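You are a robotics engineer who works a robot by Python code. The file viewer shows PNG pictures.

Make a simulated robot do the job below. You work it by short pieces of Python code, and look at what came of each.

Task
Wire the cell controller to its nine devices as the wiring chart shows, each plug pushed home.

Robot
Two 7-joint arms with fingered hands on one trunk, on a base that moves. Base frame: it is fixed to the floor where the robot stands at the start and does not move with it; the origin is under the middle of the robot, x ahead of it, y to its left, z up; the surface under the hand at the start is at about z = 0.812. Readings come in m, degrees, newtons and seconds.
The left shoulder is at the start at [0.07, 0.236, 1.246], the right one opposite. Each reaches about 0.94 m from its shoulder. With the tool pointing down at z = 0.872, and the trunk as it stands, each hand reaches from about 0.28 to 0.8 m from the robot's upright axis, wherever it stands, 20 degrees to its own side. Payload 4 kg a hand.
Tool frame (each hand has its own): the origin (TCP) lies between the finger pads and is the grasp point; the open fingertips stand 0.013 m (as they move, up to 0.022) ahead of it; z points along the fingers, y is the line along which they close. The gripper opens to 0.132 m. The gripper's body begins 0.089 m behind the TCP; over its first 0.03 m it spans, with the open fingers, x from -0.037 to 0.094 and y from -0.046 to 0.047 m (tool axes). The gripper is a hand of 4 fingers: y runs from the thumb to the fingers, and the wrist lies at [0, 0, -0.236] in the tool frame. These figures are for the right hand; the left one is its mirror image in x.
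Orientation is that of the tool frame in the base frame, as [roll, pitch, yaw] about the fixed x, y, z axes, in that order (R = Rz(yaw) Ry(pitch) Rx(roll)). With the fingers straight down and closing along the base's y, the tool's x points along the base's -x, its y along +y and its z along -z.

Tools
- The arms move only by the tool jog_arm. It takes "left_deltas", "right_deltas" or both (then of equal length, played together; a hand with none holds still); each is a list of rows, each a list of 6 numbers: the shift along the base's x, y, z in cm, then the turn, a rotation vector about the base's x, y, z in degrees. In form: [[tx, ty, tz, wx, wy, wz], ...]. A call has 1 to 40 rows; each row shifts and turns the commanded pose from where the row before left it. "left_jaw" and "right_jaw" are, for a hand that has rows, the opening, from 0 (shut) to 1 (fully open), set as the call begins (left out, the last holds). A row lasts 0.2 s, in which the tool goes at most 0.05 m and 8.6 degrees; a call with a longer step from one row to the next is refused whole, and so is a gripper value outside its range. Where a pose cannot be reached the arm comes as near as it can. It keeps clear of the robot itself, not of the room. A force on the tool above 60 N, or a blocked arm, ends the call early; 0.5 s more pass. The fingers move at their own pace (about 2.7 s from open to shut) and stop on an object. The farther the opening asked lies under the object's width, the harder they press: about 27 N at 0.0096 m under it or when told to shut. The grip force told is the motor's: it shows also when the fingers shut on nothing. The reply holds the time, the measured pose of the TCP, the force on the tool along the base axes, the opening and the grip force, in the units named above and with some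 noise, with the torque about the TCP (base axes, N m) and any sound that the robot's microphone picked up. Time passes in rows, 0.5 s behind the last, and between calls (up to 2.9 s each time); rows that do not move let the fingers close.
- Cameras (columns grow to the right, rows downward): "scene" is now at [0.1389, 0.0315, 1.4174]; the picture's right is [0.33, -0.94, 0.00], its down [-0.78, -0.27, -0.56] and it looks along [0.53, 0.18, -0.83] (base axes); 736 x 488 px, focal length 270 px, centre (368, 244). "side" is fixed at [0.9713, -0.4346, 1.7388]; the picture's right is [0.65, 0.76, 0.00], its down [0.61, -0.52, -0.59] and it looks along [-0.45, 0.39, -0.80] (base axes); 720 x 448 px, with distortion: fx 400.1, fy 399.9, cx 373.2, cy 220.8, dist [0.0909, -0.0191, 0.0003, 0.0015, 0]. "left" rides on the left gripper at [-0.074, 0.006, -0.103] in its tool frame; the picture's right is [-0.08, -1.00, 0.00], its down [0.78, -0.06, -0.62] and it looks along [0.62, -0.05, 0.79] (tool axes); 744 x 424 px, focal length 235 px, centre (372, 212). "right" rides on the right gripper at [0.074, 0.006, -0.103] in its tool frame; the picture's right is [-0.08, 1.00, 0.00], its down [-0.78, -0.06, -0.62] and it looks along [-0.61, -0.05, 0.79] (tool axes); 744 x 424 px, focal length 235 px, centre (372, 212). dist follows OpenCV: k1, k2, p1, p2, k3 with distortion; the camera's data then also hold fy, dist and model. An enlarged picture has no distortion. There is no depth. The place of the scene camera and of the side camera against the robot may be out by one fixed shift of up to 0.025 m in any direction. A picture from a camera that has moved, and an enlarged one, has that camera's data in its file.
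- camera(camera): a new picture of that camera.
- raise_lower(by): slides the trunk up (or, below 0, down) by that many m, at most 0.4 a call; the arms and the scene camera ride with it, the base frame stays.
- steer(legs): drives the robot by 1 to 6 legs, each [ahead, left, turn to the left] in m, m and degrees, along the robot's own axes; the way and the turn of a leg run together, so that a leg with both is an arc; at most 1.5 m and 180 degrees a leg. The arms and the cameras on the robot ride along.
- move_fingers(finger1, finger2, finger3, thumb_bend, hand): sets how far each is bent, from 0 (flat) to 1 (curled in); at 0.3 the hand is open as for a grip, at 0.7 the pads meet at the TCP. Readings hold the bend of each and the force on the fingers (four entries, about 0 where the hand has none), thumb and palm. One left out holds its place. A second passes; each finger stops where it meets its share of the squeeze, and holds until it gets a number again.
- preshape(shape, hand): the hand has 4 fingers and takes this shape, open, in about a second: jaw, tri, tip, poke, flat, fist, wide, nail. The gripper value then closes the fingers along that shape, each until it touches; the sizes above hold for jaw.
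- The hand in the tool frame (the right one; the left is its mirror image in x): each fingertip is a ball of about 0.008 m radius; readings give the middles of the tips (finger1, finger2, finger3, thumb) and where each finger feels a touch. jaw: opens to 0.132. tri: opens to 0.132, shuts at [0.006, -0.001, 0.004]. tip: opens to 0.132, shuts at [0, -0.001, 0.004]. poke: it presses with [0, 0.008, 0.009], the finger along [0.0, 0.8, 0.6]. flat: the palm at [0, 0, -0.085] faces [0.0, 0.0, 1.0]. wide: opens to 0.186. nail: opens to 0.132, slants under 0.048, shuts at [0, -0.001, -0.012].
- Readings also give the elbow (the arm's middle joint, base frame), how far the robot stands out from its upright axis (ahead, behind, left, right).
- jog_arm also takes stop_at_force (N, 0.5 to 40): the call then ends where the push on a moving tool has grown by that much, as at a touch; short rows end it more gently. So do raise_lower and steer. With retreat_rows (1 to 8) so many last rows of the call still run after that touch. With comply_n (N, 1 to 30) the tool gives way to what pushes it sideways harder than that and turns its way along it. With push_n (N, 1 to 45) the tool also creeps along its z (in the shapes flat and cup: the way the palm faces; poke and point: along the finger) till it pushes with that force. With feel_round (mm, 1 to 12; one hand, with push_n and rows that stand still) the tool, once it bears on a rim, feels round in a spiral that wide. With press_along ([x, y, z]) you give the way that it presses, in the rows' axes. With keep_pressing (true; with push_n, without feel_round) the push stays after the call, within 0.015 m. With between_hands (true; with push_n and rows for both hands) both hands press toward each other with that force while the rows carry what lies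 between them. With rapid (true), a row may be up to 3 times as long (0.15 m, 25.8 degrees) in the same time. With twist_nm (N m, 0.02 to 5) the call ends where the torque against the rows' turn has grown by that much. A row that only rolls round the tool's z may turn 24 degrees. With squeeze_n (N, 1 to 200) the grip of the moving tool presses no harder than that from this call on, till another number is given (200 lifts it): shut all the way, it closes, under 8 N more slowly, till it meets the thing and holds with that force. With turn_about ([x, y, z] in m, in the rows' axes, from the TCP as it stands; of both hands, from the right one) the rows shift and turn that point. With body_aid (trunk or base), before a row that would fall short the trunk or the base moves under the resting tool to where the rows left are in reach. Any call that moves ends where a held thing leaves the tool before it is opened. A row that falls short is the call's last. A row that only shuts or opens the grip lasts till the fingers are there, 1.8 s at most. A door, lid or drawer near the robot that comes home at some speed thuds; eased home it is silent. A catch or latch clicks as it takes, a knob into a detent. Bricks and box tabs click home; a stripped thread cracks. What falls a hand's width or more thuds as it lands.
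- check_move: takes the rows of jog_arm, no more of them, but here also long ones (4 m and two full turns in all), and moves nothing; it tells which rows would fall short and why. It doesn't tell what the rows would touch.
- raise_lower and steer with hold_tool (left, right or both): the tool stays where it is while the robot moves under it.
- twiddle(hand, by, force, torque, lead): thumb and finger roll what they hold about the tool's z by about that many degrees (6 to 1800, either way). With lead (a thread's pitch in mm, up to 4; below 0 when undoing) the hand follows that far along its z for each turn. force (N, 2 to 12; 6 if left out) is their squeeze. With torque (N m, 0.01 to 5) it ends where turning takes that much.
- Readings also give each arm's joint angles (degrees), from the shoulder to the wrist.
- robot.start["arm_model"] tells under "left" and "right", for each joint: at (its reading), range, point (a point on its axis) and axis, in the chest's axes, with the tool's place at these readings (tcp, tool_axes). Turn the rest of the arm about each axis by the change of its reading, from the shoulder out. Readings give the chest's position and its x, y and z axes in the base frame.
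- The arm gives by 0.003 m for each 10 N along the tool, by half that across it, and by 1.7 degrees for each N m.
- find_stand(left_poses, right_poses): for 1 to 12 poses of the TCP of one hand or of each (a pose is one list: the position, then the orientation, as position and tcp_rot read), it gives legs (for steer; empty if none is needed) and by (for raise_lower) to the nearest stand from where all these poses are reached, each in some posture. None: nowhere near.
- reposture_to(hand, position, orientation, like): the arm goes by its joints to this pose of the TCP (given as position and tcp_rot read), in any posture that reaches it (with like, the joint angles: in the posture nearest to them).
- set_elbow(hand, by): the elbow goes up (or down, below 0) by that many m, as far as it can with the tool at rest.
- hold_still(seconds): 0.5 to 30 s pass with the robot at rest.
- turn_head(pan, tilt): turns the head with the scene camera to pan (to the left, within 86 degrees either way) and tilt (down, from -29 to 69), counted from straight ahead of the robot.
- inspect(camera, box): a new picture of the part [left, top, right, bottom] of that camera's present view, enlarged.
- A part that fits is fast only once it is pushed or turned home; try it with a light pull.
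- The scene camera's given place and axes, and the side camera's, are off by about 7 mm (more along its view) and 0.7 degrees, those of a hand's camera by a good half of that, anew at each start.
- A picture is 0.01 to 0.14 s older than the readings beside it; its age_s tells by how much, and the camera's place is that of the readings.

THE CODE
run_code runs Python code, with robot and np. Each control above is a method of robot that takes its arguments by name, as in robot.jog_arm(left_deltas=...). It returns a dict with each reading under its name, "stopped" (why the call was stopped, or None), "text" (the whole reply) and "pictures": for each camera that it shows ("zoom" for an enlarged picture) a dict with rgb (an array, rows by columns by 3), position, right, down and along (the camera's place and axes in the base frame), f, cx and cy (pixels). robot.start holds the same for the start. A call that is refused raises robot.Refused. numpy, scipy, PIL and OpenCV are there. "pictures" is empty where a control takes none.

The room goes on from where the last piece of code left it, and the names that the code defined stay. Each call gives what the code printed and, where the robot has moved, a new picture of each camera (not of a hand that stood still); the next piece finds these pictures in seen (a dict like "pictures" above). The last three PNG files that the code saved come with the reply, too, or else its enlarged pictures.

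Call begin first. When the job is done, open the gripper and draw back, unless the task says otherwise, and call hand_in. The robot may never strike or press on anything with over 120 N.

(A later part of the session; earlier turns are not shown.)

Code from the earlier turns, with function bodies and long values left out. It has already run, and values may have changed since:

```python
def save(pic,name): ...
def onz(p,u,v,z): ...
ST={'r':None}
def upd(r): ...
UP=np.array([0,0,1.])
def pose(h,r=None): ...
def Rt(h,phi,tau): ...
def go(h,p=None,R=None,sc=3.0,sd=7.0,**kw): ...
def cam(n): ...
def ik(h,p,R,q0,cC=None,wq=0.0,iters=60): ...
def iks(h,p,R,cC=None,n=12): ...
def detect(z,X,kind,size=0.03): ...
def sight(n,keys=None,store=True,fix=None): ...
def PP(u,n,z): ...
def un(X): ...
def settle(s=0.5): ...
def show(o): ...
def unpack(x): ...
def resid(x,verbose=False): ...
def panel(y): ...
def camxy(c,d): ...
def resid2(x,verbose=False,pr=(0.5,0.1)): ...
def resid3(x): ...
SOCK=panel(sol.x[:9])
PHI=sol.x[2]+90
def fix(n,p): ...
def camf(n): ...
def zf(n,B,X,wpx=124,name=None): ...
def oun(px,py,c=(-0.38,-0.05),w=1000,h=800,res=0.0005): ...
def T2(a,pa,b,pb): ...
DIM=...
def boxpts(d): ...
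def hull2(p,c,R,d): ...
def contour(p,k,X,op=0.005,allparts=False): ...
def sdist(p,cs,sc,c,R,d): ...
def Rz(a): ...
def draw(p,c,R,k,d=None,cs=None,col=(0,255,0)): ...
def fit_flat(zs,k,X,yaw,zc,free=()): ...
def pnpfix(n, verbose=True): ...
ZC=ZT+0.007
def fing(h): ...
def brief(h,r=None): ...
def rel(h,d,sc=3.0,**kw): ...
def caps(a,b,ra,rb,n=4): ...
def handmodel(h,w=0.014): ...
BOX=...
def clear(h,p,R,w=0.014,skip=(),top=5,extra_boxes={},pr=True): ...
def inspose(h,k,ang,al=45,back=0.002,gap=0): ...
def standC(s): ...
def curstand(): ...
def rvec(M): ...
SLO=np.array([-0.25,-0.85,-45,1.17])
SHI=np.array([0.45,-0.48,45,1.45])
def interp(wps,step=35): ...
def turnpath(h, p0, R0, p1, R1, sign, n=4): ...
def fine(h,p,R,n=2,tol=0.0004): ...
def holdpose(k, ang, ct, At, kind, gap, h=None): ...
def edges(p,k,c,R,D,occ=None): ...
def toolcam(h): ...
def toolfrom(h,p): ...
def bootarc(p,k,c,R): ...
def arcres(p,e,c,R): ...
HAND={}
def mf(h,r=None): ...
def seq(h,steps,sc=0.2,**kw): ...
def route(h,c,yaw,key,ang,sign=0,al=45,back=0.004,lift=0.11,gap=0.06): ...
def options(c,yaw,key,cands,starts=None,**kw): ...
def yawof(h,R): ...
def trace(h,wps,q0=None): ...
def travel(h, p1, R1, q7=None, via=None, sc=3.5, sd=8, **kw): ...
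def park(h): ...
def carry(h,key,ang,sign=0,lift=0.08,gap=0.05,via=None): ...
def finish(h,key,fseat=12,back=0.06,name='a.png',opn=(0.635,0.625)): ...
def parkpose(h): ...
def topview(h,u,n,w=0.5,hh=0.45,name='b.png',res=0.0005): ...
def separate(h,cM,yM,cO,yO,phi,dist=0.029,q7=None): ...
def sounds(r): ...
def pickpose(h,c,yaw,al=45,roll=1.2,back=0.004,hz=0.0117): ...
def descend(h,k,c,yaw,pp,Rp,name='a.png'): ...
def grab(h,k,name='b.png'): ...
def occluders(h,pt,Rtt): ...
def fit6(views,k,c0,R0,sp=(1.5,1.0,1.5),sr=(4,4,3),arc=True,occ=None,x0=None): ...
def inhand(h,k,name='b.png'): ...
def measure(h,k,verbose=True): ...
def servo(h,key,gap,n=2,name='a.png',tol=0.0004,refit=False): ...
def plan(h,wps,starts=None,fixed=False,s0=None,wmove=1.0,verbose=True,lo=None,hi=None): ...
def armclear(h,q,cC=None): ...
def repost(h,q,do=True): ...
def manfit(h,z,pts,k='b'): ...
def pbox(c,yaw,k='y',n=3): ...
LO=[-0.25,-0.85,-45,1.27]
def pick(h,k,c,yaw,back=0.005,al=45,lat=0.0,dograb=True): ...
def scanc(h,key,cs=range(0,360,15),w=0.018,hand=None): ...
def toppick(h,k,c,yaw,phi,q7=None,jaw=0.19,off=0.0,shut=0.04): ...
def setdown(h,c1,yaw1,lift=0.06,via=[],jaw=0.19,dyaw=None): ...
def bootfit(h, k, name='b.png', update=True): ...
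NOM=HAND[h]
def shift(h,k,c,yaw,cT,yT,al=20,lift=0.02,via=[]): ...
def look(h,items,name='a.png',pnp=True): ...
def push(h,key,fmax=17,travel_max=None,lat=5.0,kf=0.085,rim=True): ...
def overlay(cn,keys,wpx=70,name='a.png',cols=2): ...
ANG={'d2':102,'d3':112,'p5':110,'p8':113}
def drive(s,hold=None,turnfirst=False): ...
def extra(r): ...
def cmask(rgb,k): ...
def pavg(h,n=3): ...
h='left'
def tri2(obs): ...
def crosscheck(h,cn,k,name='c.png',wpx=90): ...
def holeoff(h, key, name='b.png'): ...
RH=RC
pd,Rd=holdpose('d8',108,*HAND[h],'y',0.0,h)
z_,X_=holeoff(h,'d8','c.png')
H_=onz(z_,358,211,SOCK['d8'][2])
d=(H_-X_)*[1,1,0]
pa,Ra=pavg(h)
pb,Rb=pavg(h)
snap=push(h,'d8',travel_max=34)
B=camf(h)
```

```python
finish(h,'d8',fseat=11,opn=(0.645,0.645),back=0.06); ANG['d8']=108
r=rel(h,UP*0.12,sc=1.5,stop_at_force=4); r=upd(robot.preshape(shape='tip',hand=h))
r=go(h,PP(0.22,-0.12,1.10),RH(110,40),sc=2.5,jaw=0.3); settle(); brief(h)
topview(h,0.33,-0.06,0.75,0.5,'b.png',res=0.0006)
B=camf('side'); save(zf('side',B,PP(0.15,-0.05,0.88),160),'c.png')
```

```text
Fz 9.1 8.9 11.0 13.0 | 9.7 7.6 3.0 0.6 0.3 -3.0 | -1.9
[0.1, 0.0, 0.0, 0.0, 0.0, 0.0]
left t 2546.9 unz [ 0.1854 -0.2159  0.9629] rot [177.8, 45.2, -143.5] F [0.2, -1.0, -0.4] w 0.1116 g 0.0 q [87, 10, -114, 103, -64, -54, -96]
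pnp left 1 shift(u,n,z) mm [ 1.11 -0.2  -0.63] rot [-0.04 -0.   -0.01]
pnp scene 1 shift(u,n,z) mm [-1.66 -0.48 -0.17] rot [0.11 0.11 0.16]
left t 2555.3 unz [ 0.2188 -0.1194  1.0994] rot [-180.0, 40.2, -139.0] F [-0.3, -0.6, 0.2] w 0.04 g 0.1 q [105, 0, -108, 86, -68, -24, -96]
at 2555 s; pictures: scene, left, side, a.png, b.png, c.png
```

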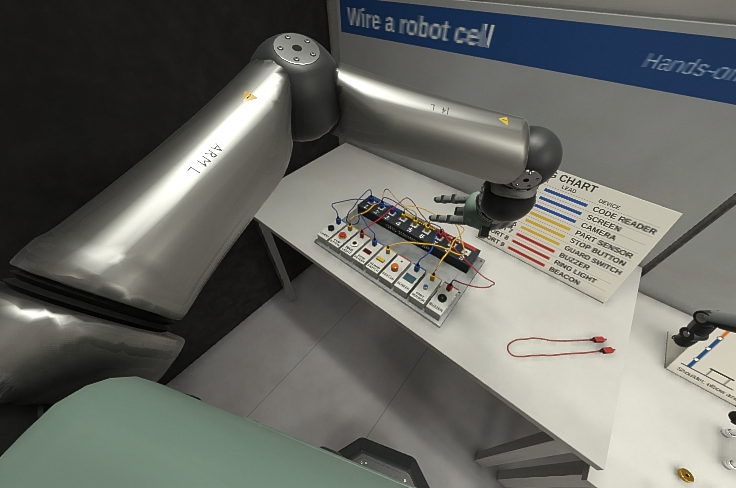

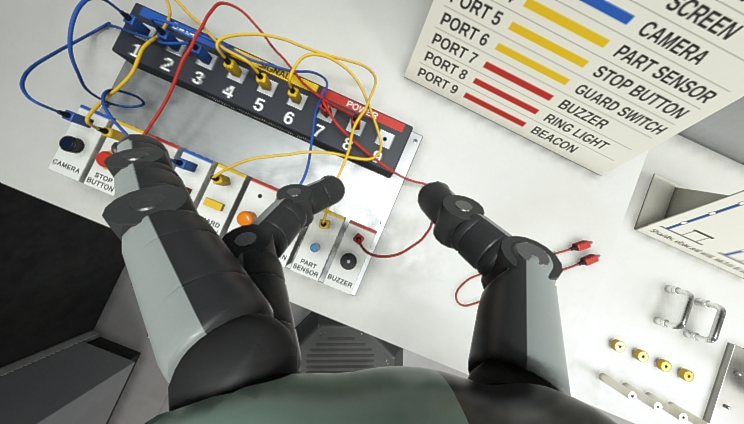

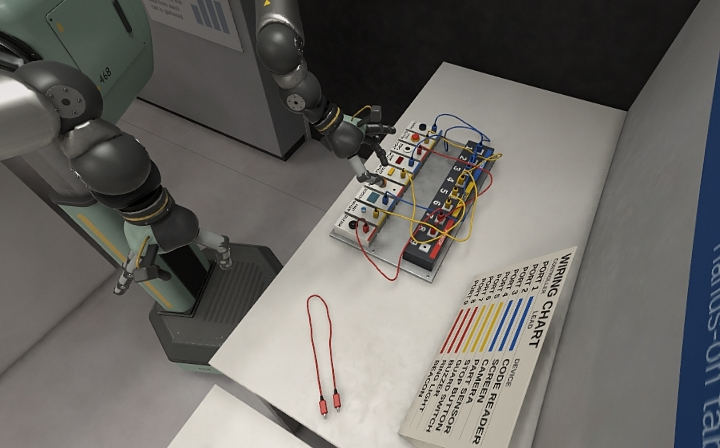

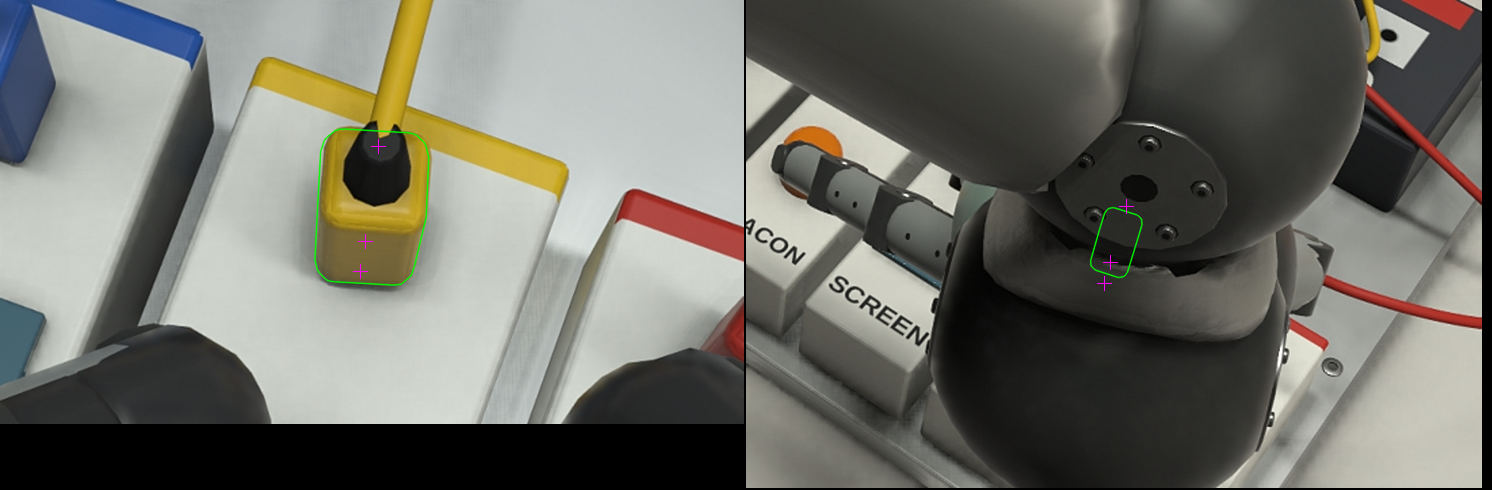

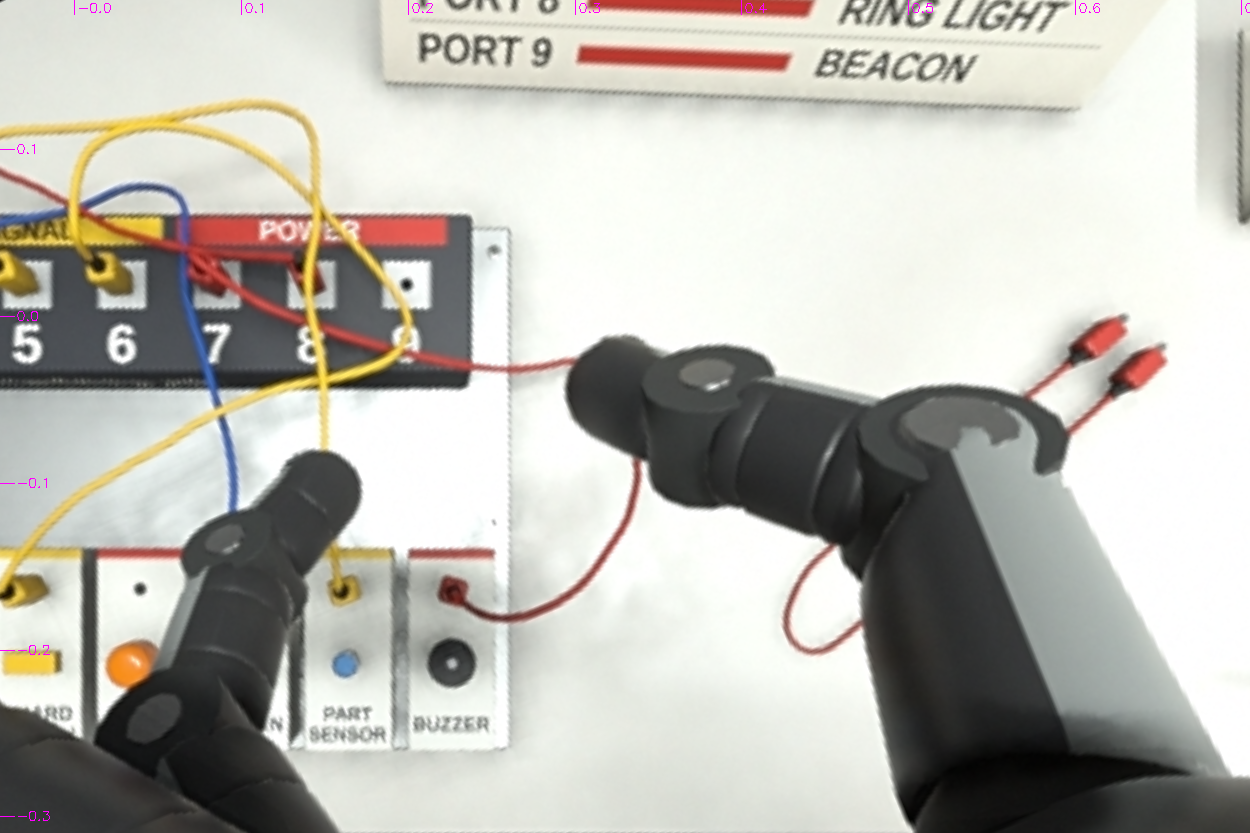

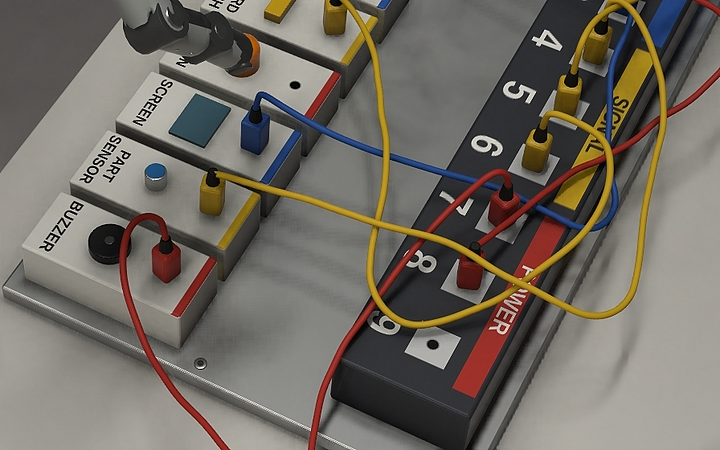

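```python
print(DIM, SLO, SHI); print({k:(np.round(v[0],3).tolist(),np.round(v[1],3).tolist()) for k,v in BOX.items() if not k.startswith(('dev',))})
Mx=np.diag([-1.,1,1]); NOMR=(Mx@NOM[0],Mx@NOM[1]@np.diag([1.,-1,1])); print(np.linalg.det(NOMR[1]))
print('right'); scanc('right','p9',range(30,200,10),hand=NOMR); scanc('right','d6',range(55,100,3),hand=NOMR); scanc('right','d6',range(55,100,3))
print('left'); scanc('left','p9',range(90,200,10),hand=NOM); scanc('left','d6',range(90,125,3),hand=NOM)
brief('right')
```

```text
{'y': {'L': 0.026, 'W': 0.014, 'H': 0.014, 'r': 0.003, 'pin': 0.014}, 'r': {'L': 0.026, 'W': 0.014, 'H': 0.014, 'r': 0.003, 'pin': 0.01}, 'b': {'L': 0.026, 'W': 0.0139, 'H': 0.0139, 'r': 0.001, 'pin': 0.013}} [ -0.25  -0.85 -45.     1.17] [ 0.45 -0.48 45.    1.45]
{'table': ([-0.67, -0.31, 0.7], [0.67, 0.36, 0.8]), 'plate': ([-0.26, -0.262, 0.8], [0.26, 0.056, 0.81]), 'ctrl': ([-0.236, -0.044, 0.8], [0.236, 0.036, 0.858]), 'chart': ([0.18, 0.13, 0.8], [0.61, 0.3, 0.93]), 'chart2': ([0.18, 0.17, 0.8], [0.61, 0.3, 1.12]), 'wallL': ([-0.9, -2.0, 0.0], [-0.69, 1.0, 2.5]), 'wallB': ([-1.0, 0.36, 0.0], [2.0, 0.6, 2.5]), 'feat1': ([-0.235, -0.212, 0.8], [-0.213, -0.19, 0.861]), 'feat2': ([-0.18, -0.213, 0.8], [-0.156, -0.188, 0.862]), 'feat3': ([-0.127, -0.216, 0.8], [-0.097, -0.186, 0.854]), 'feat4': ([-0.071, -0.209, 0.8], [-0.041, -0.192, 0.852]), 'feat5': ([-0.015, -0.208, 0.8], [0.015, -0.194, 0.856]), 'feat6': ([0.044, -0.213, 0.8], [0.068, -0.188, 0.87]), 'feat7': ([0.094, -0.214, 0.8], [0.13, -0.188, 0.852]), 'feat8': ([0.161, -0.208, 0.8], [0.175, -0.194, 0.86]), 'feat9': ([0.21, -0.215, 0.8], [0.238, -0.186, 0.856])}
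0.9999999999999938
right
p9 30:tail_p8/thumb -1 | 40:tail_p8/thumb -7 | 50:tail_p8/thumb -14 | 60:tail_p8/thumb -8 | 70:plug_p8/thumb -2 | 80:plug_p8/thumb 2 | 90:plug_p8/thumb 7 | 100:ctrl/ttip 8 | 110:ctrl/ttip 8 | 120:ctrl/ttip 8 | 130:ctrl/ttip 8 | 140:ctrl/ttip 8 | 150:ctrl/ttip 8 | 160:ctrl/ttip 8 | 170:ctrl/ttip 8 | 180:ctrl/ttip 8 | 190:ctrl/ttip 8
d6 55:tail_d5/thumb -12 | 58:tail_d5/thumb -9 | 61:tail_d5/thumb -7 | 64:tail_d5/thumb -4 | 67:tail_d5/thumb -1 | 70:plug_d5/thumb 1 | 73:plug_d5/thumb 3 | 76:plug_d5/thumb 4 | 79:feat8/outer 0 | 82:feat8/outer -2 | 85:feat8/outer -3 | 88:feat8/outer -5 | 91:tail_d8/outer -2 | 94:tail_d8/outer 1 | 97:plug_d8/outer -1
d6 55:tail_d5/thumb -10 | 58:tail_d5/thumb -10 | 61:tail_d5/thumb -10 | 64:tail_d5/thumb -9 | 67:tail_d5/thumb -7 | 70:tail_d5/thumb -5 | 73:tail_d5/thumb -2 | 76:tail_d5/thumb 0 | 79:tail_d5/thumb 3 | 82:tail_d5/thumb 5 | 85:tail_d8/outer 1 | 88:tail_d8/outer -3 | 91:feat8/outer -4 | 94:feat8/outer -6 | 97:feat8/outer -3
left
p9 90:tail_p7/outer -10 | 100:tail_p7/outer 2 | 110:ctrl/ttip 8 | 120:ctrl/ttip 8 | 130:ctrl/ttip 8 | 140:ctrl/ttip 8 | 150:ctrl/ttip 8 | 160:ctrl/ttip 8 | 170:ctrl/ttip 8 | 180:ctrl/ttip 8 | 190:ctrl/ttip 8
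d6 90:tail_d4/outer -2 | 93:tail_d4/outer -2 | 96:tail_d4/outer -1 | 99:tail_d4/outer 3 | 102:feat4/outer 4 | 105:plug_d7/thumb 4 | 108:plug_d7/thumb 2 | 111:plug_d7/thumb 1 | 114:tail_d7/thumb -2 | 117:tail_d7/thumb -5 | 120:tail_d7/thumb -7 | 123:tail_d7/thumb -10
right t 2555.3 unz [ 0.6022 -0.2661  1.1438] rot [-177.3, -3.3, -29.2] F [0.3, -0.6, -0.2] w 0.0774 g 0.1 q [158, 69, -146, 135, -83, 17, -52]
at 2555 s; pictures: none, as the robot has not moved
```

```python
print(un(parkpose('left')[0])); park('left')
h='right'; RH=lambda c_,t_:Rt(h,PHI-90+c_,t_)
mir=lambda q:list(q)
g=PP(0.624,-0.022,0.816); pq,Rq=pickpose(h,PP(0.592,0.009,ZC),PHI-90+45)
st=[[85,25,-110,70,-40,10,q7] for q7 in (-60,30)]
res=plan(h,[(g+UP*0.12,RH(312,0)),(g,RH(312,0)),(g+UP*0.12,RH(312,0)),(pq+UP*0.12,Rq),(pq,Rq)],starts=st,lo=LO)
for a in (95,110,125):
    p9,R9=holdpose('p9',a,*NOMR,'r',0.0,h); print(a); plan(h,[(p9+UP*0.12,R9),(p9,R9)],starts=[[90,10,-110,90,-40,-40,130]],lo=LO)
```

```text
[-0.0912 -0.4967  1.1275]
left t 2559.1 unz [-0.09   -0.4961  1.1278] rot [-179.8, -0.2, -56.7] F [0.1, -0.4, -0.6] w 0.04 g 0.2 q [137, 65, -129, 123, -84, 18, -48]
right cost 1.2 stand [ 0.26 -0.66 18.3   1.45] margin 28 q0 [80, 61, -116, 69, -56, 7, -13] qN [50, 44, -102, 65, -33, -54, 79]
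95
right cost 0.1 stand [ 0.39 -0.75 23.2   1.31] margin 33 q0 [43, 12, -47, 82, 16, -82, 131] qN [39, 10, -51, 69, 18, -67, 136]
110
right cost 0.1 stand [ 0.39 -0.74 24.43  1.32] margin 32 q0 [32, 9, -28, 89, 7, -74, 113] qN [28, 9, -33, 76, 10, -58, 116]
125
right cost 0.1 stand [ 0.41 -0.76 24.94  1.34] margin 30 q0 [31, 7, -15, 83, -22, -64, 116] qN [29, 9, -23, 69, -11, -46, 113]
at 2559 s; pictures: scene, left, side
```

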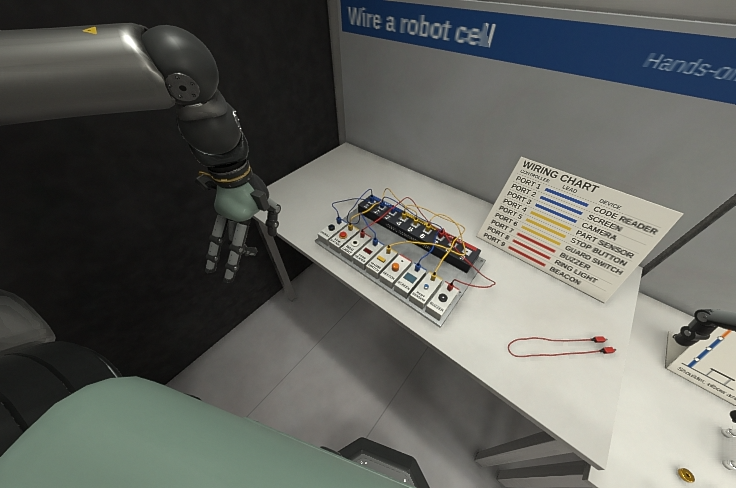

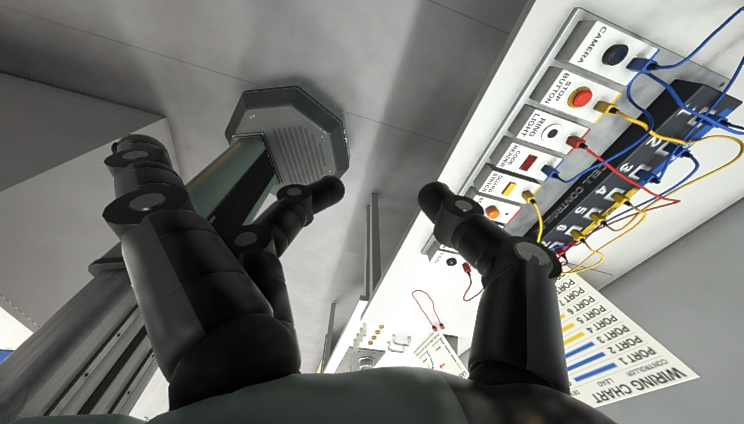

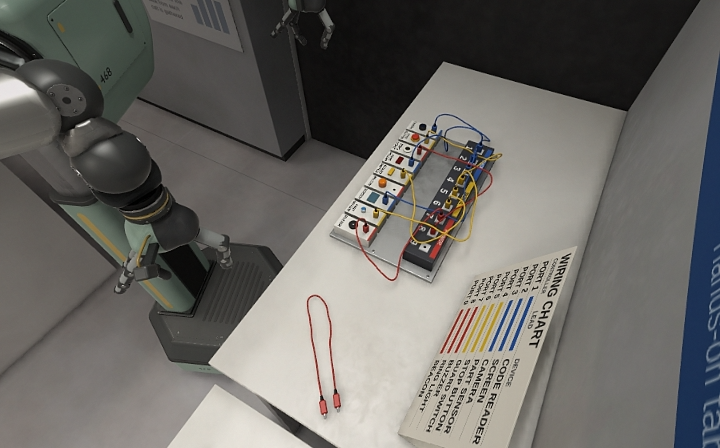

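```python
for a in (90,100,110):
    p9,R9=holdpose('p9',a,*NOMR,'r',0.0,h); print(a); plan(h,[(p9+UP*0.12,RH(a,55)),(p9,RH(a,55))],starts=[[90,10,-120,90,-40,-40,-130]],lo=LO)
print('pick'); plan(h,[(pq+UP*0.12,Rq),(pq,Rq)],starts=st+[[85,25,-110,70,-40,-10,70]],lo=LO)
print('sep'); res=plan(h,[(g+UP*0.12,RH(312,0)),(g,RH(312,0))],starts=st,lo=LO)
print('sep fixed'); res=plan(h,[(g+UP*0.25,RH(312,0)),(g,RH(312,0))],starts=st,s0=[0.28,-0.64,12,1.40],fixed=True)
plan(h,[(pq+UP*0.12,Rq),(pq,Rq)],starts=[[50,44,-102,65,-33,-54,79]],s0=[0.28,-0.64,12,1.40],fixed=True)
```

```text
90
right cost 0.1 stand [ 0.36 -0.81 23.01  1.32] margin 29 q0 [86, 15, -106, 66, -55, -49, -113] qN [76, 8, -115, 52, -38, -46, -118]
100
right cost 0.1 stand [ 0.4  -0.78 21.8   1.29] margin 31 q0 [90, 15, -107, 74, -51, -47, -118] qN [80, 10, -116, 62, -34, -46, -123]
110
right cost 0.1 stand [ 0.41 -0.78 20.72  1.3 ] margin 31 q0 [88, 19, -108, 77, -37, -43, -134] qN [78, 14, -116, 65, -20, -41, -140]
pick
right cost 0.1 stand [ 0.35 -0.78 21.89  1.34] margin 28 q0 [28, 37, -31, 81, 18, -87, -21] qN [27, 30, -35, 62, 19, -71, -16]
right cost 0.2 stand [ 0.28 -0.79 25.83  1.38] margin 27 q0 [80, 55, -114, 72, -57, -41, 91] qN [65, 43, -115, 52, -42, -36, 87]
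sep
right cost 0.2 stand [ 0.4  -0.69 25.18  1.43] margin 26 q0 [85, 58, -118, 75, -58, 5, 3] qN [68, 47, -116, 56, -46, 9, 0]
sep fixed
right cost 1.3 stand [ 0.28 -0.64 12.    1.4 ] margin 13 q0 [112, 58, -129, 86, -71, 13, -4] qN [73, 46, -119, 59, -48, 9, -10]
right cost 0.7 stand [ 0.28 -0.64 12.    1.4 ] margin 15 q0 [84, 40, -125, 92, -69, -48, 117] qN [66, 35, -120, 73, -50, -52, 101]
at 2559 s; pictures: none, as the robot has not moved
```

```python
drive([0.38,-0.70,23,1.41])
q1=ik(h,PP(0.61,-0.04,1.08),RH(312,0),[100,58,-120,85,-62,8,0]); print(q1[:3])
repost(h,q1[0])
r=upd(robot.preshape(shape='tip',hand=h))
r=go(h,PP(0.63,-0.035,0.93),RH(312,15),sc=2,jaw=0.45); settle(); brief(h)
topview(h,0.58,-0.06,0.35,0.35,'b.png',res=0.0004)
```

```text
stand [ 0.3818 -0.7014 21.781   1.4081]
(array([ 108.0607,   59.8205, -120.0971,   86.4202,  -76.2398,    9.7625,    5.1965]), np.float64(6.059678022013088e-09), np.float64(7.760186482369946))
repost: hand clear 0.161, wallL 1.204, wallB 0.330, min z 1.080 end [ 0.61   -0.04    1.0801]
right t 2564.4 unz [ 0.611  -0.0407  1.0787] rot [179.8, -0.1, -116.6] F [0.1, -1.2, 0.1] w 0.0774 g 0.0 q [112, 60, -125, 88, -74, 11, 6]
right t 2568.1 unz [ 0.6287 -0.0346  0.9327] rot [-179.7, -14.9, -116.7] F [0.0, -1.0, 0.1] w 0.0598 g 0.0 q [88, 40, -129, 58, -70, 19, -1]
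at 2568 s; pictures: scene, right, left, side, b.png
```

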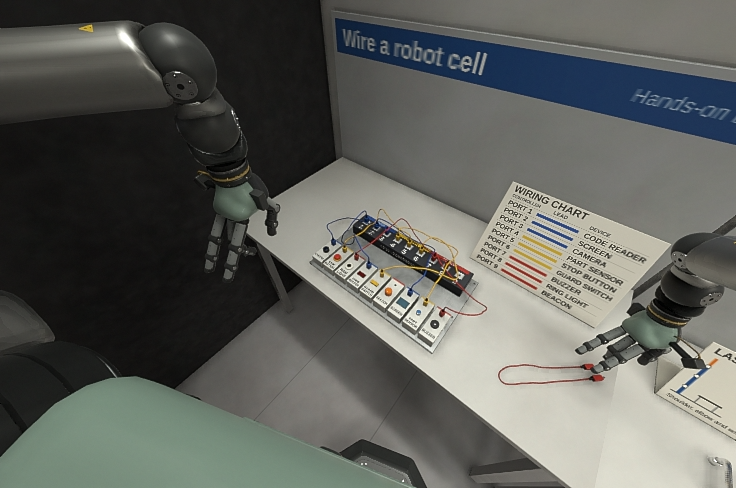

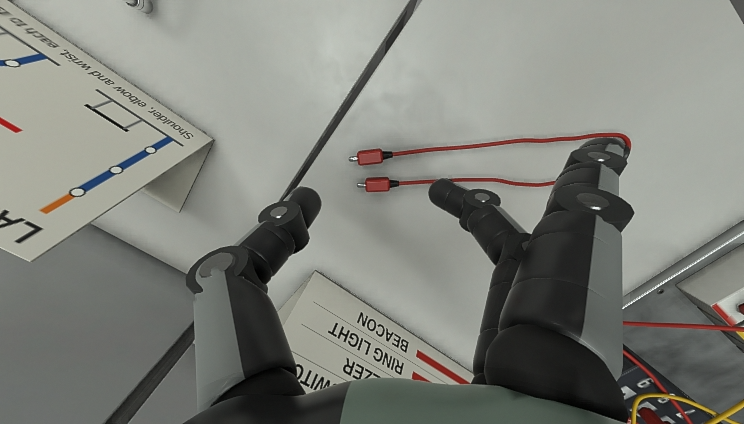

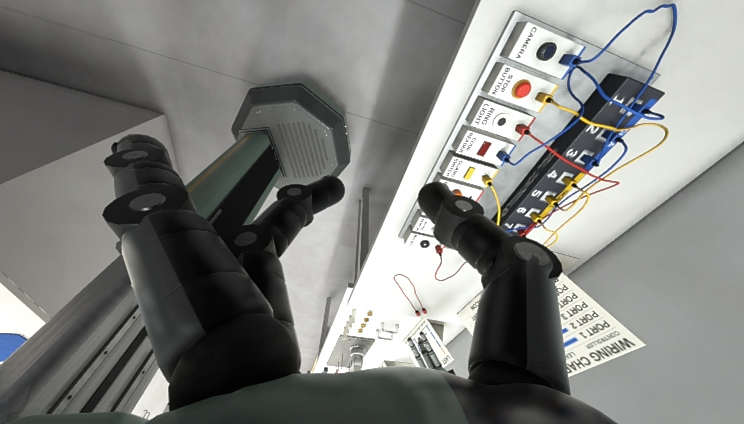

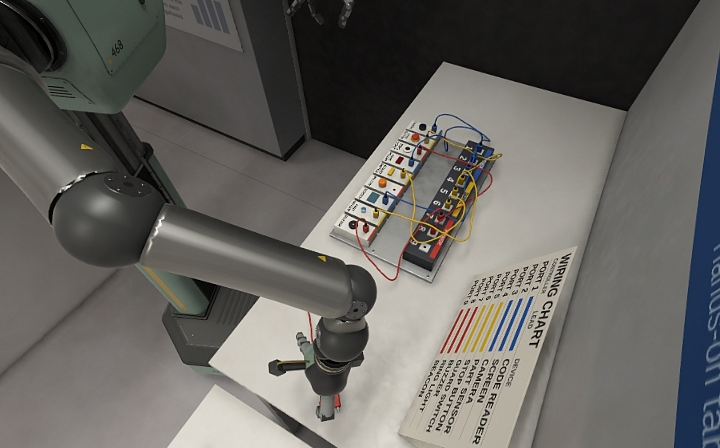

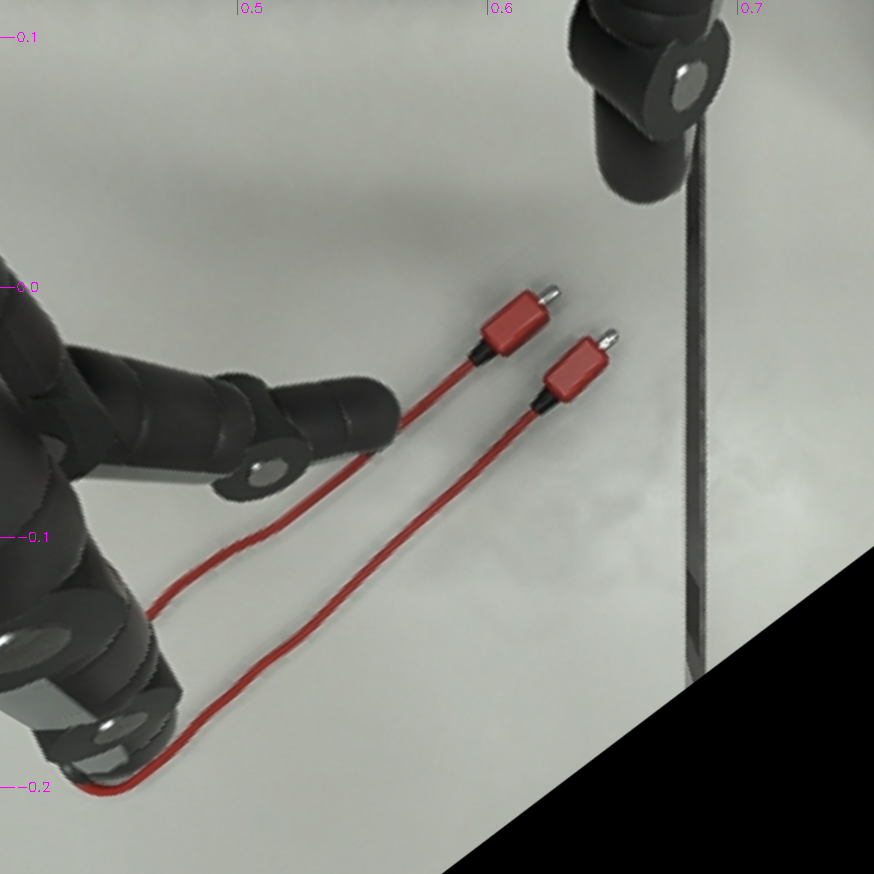

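```python
(cM,yM),(cO,yO)=look(h,[('r',PP(0.611,-0.015,ZC),PHI-90+42),('r',PP(0.635,-0.033,ZC),PHI-90+45)],name='c.png',pnp=False)
separate(h,cM,yM,cO,yO,(yM+yO)/2-90,dist=0.033,q7=0)
r=go(h,PP(0.615,-0.02,0.93),RH(312,15),sc=2,jaw=0.45); settle(); topview(h,0.58,-0.04,0.3,0.3,'b.png',res=0.0004)
```

```text
r [ 0.612  -0.0155  0.8073] yaw -28.1 panel 40.5 err 0.06
r [ 0.636  -0.0337  0.8073] yaw -24.4 panel 44.2 err 0.06
clear: chart/palm 101.9, chart/wrist 116.6, chart/thumb 121.9
clear: chart/palm 76.2, chart/thumb 92.3, chart/wrist 92.6
right t 2569.4 unz [ 0.6226 -0.0269  0.9266] rot [180.0, -0.1, -116.3] F [-0.2, 0.5, -0.5] w 0.0102 g 15.2 q [90, 54, -124, 74, -57, 9, 2]
   >> stopped in row 13 (right hand): the force on the tool changed by as much as was asked; the commanded pose now lies on the row's line, as far along as the tool got
touch z 0.8138
right t 2583.4 unz [ 0.5986 -0.0039  0.8947] rot [179.9, -0.1, -116.3] F [0.3, -0.2, 0.4] w 0.0058 g 0.1 q [83, 47, -120, 63, -55, 11, 0]
at 2585 s; pictures: scene, right, side, c.png, b.png
```

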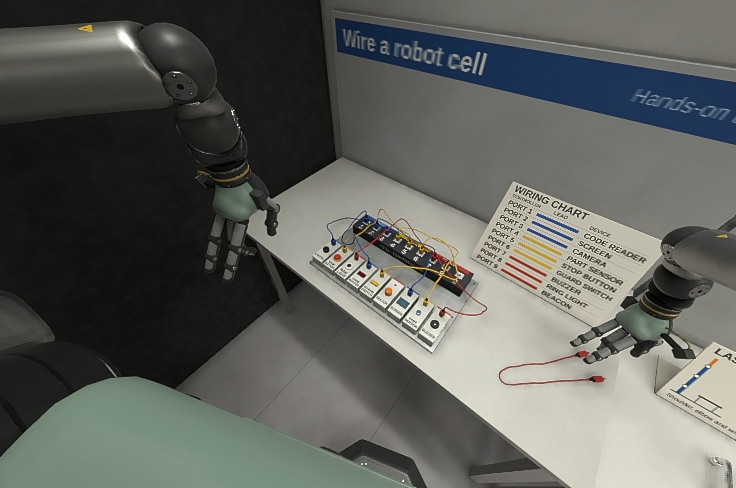

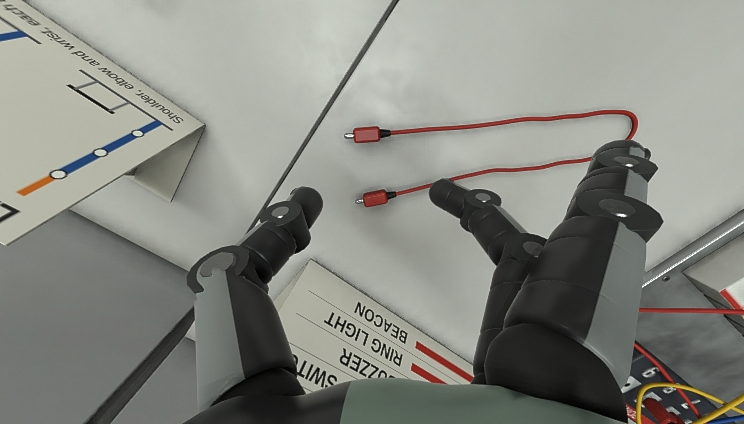

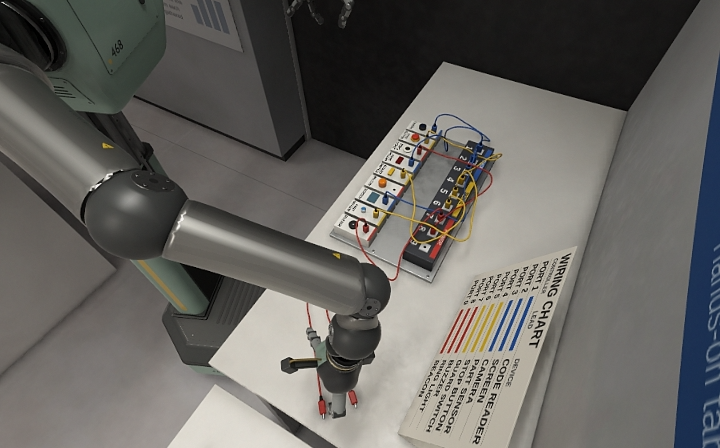

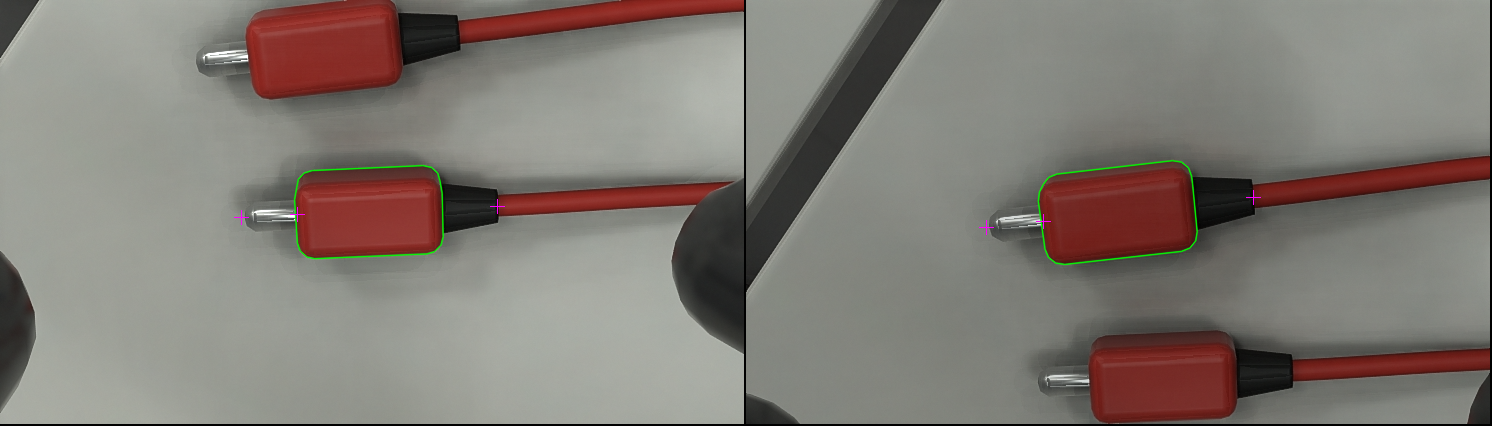

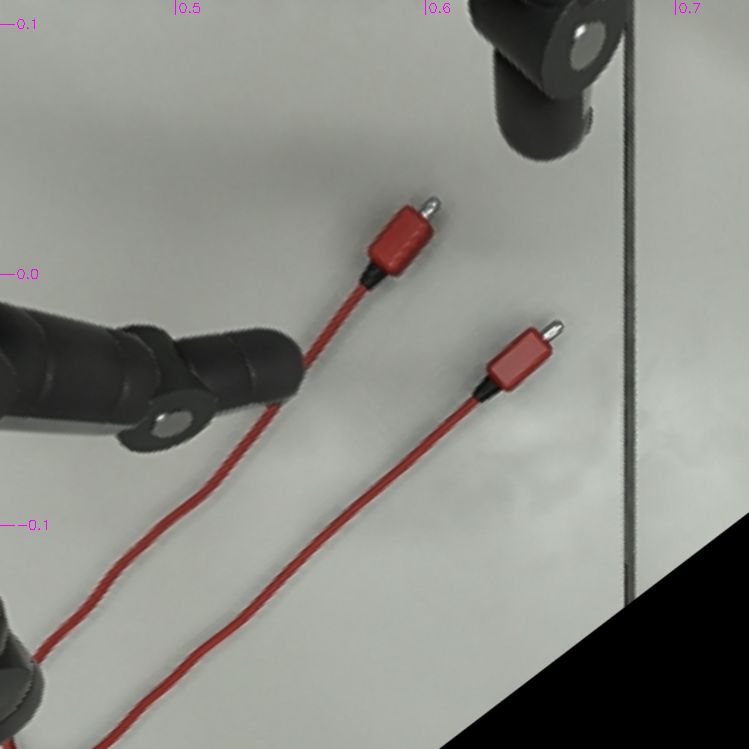

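```python
r=go(h,PP(0.60,0.0,0.90),RH(312,10),sc=2); settle()
(c,yaw),=look(h,[('r',PP(0.59,0.013,ZC),PHI-90+52)],name='c.png',pnp=False)
pp,Rp=pickpose(h,c,yaw,back=0.005); clear(h,pp,Rp,0.024,skip=('table',))
res=plan(h,[(pp+UP*0.12,Rp),(pp,Rp)],starts=[[80,55,-114,72,-57,-41,91]],lo=LO); plan(h,[(pp+UP*0.12,Rp),(pp,Rp)],starts=[[80,55,-114,72,-57,-41,91]],fixed=True)
```

```text
r [0.5903 0.012  0.8073] yaw -18.7 panel 49.9 err 0.06
clear: chart/outer 43.2, chart2/outer 83.2, chart/fing 96.7, chart/ftip 97.7, chart/ttip 125.8
right cost 0.1 stand [ 0.3  -0.74 24.39  1.41] margin 29 q0 [74, 56, -111, 83, -55, -49, 91] qN [62, 44, -115, 62, -37, -44, 87]
right cost 0.7 stand [ 0.38 -0.7  21.78  1.41] margin 16 q0 [83, 39, -124, 85, -68, -44, 117] qN [65, 32, -119, 64, -51, -47, 103]
at 2586 s; pictures: scene, right, side, c.png
```

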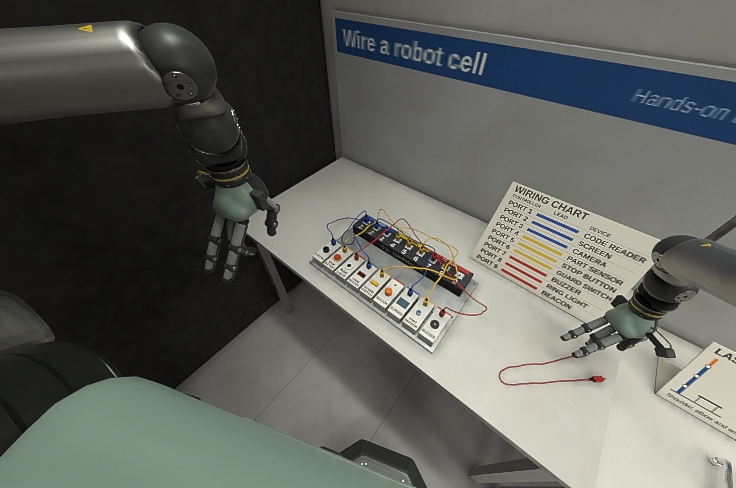

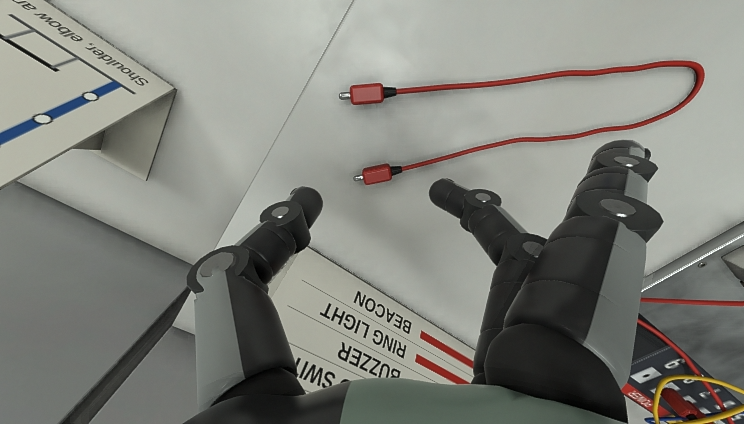

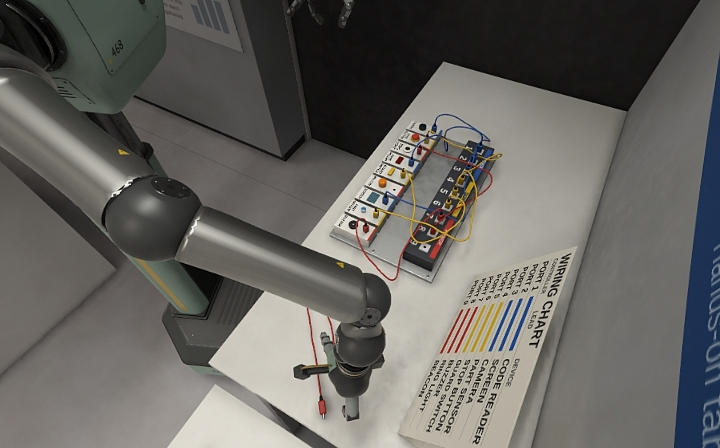

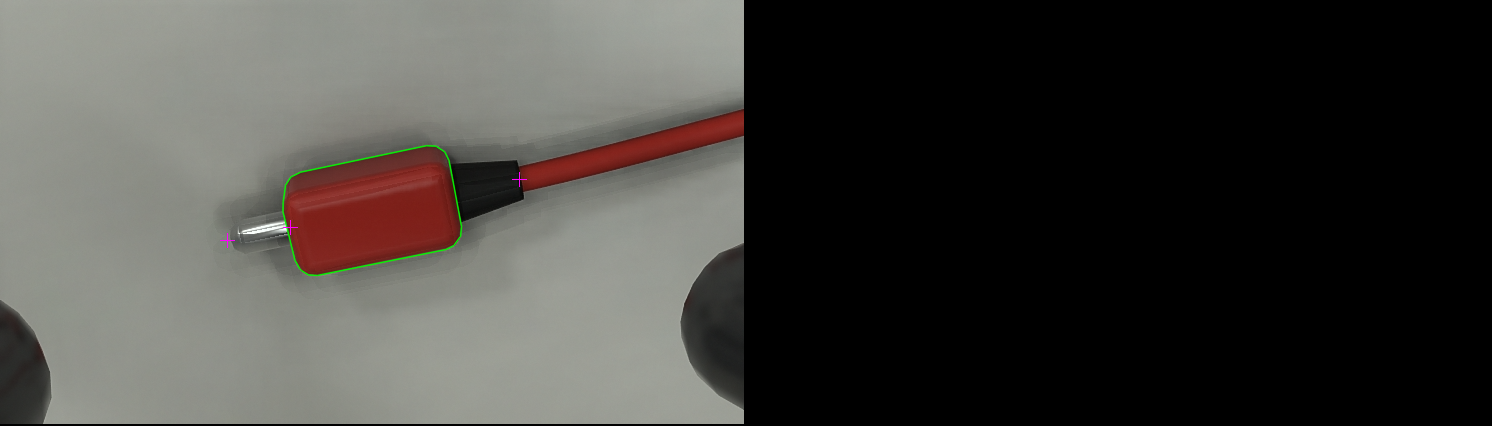

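```python
r=go(h,PP(0.58,-0.05,0.97),None,sc=2,jaw=0.18); r=travel(h,PP(0.57,-0.04,0.97),Rp,q7=100); brief(h)
drive([0.32,-0.73,22,1.39],hold='right'); brief(h)
r=go(h,pp+UP*0.10,Rp,sc=1.5,stop_at_force=4); settle(); brief(h); print(un(np.array(ST['r']['right_elbow'])))
tr=trace(h,[(pp,Rp)]); print(tr[-1])
if tr[-1][1]<0.001 and np.linalg.norm(pose(h)[0]-pp-UP*0.1)<0.005: ok=pick(h,'r',c,yaw)
```

```text
right t 2591.5 unz [ 0.5695 -0.0394  0.9681] rot [178.5, 44.8, 160.3] F [0.6, -0.4, 0.7] w 0.0236 g 0.1 q [87, 38, -125, 97, -80, -45, 132]
stand [ 0.322  -0.728  21.781   1.3922]
right t 2594.8 unz [ 0.5696 -0.0396  0.9678] rot [178.6, 44.8, 160.4] F [-0.2, -0.2, -0.2] w 0.0236 g 0.0 q [91, 49, -126, 97, -72, -46, 117]
right t 2598.5 unz [0.5835 0.0054 0.9147] rot [178.6, 44.8, 160.6] F [0.6, -0.3, -0.2] w 0.0236 g 0.1 q [82, 47, -124, 82, -58, -45, 102]
[ 0.6407 -0.2584  1.3407]
(array([  65.5081,   40.4982, -116.1547,   65.0286,  -43.679 ,  -45.9134,   90.8274]), np.float64(2.233371005602819e-16), np.float64(30.845279355912155))
r [0.5915 0.0131 0.8073] yaw -18.7 panel 49.9 err 0.09
seen off [ 0.  -0.6  0.4 -0.  -0.2  0.1] lateral fix 0.4 height 20.1
   >> stopped in row 12 (right hand): the force on the tool changed by as much as was asked; the commanded pose now lies on the row's line, as far along as the tool got
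touch dz mm 0.1
F [-0.2  0.1  1. ] [0.1, 0.0, 0.0, 0.1, 0.8, 0.0] [None, None, None, [0.0061, -0.0243, 0.0154]]
ok True
tip w 0.0109 g 12.6 [[0.0228, 0.0813, 0.0029], [-0.0001, 0.0111, 0.0054], [-0.0226, 0.0773, 0.0033], [-0.0002, -0.0149, 0.0029]] [0.23, 0.68, 0.27, 0.66] [0.0, 11.0, 0.0, 0.1, 11.0, 0.1]
tip w 0.0109 g 12.6 [[0.0228, 0.0813, 0.0029], [-0.0001, 0.0111, 0.0054], [-0.0226, 0.0773, 0.0033], [-0.0002, -0.0149, 0.0029]] [0.23, 0.68, 0.27, 0.66] [0.0, 11.1, 0.1, 0.0, 11.0, 0.1]
fingers w 0.1064 g 10.8 [[0.0227, 0.1036, -0.013], [-0.0001, 0.0111, 0.0054], [-0.0227, 0.1019, -0.0125], [-0.0002, -0.0149, 0.0029]] [0.0, 0.68, 0.02, 0.66] [0.0, 11.0, 0.0, 0.0, 11.1, 0.0]
fit [-1.   0.5 -0.2 -1.5 -0.4 -1.2] pinch in plug axes [-4.  -0.3  4.9]
right t 2615.7 unz [0.5849 0.0095 0.8416] rot [178.4, 45.3, 160.0] F [-0.5, -0.3, -0.2] w 0.1064 g 10.8 q [71, 42, -121, 70, -48, -45, 96]
at 2616 s; pictures: scene, right, left, side, c.png, a.png, b.png
```

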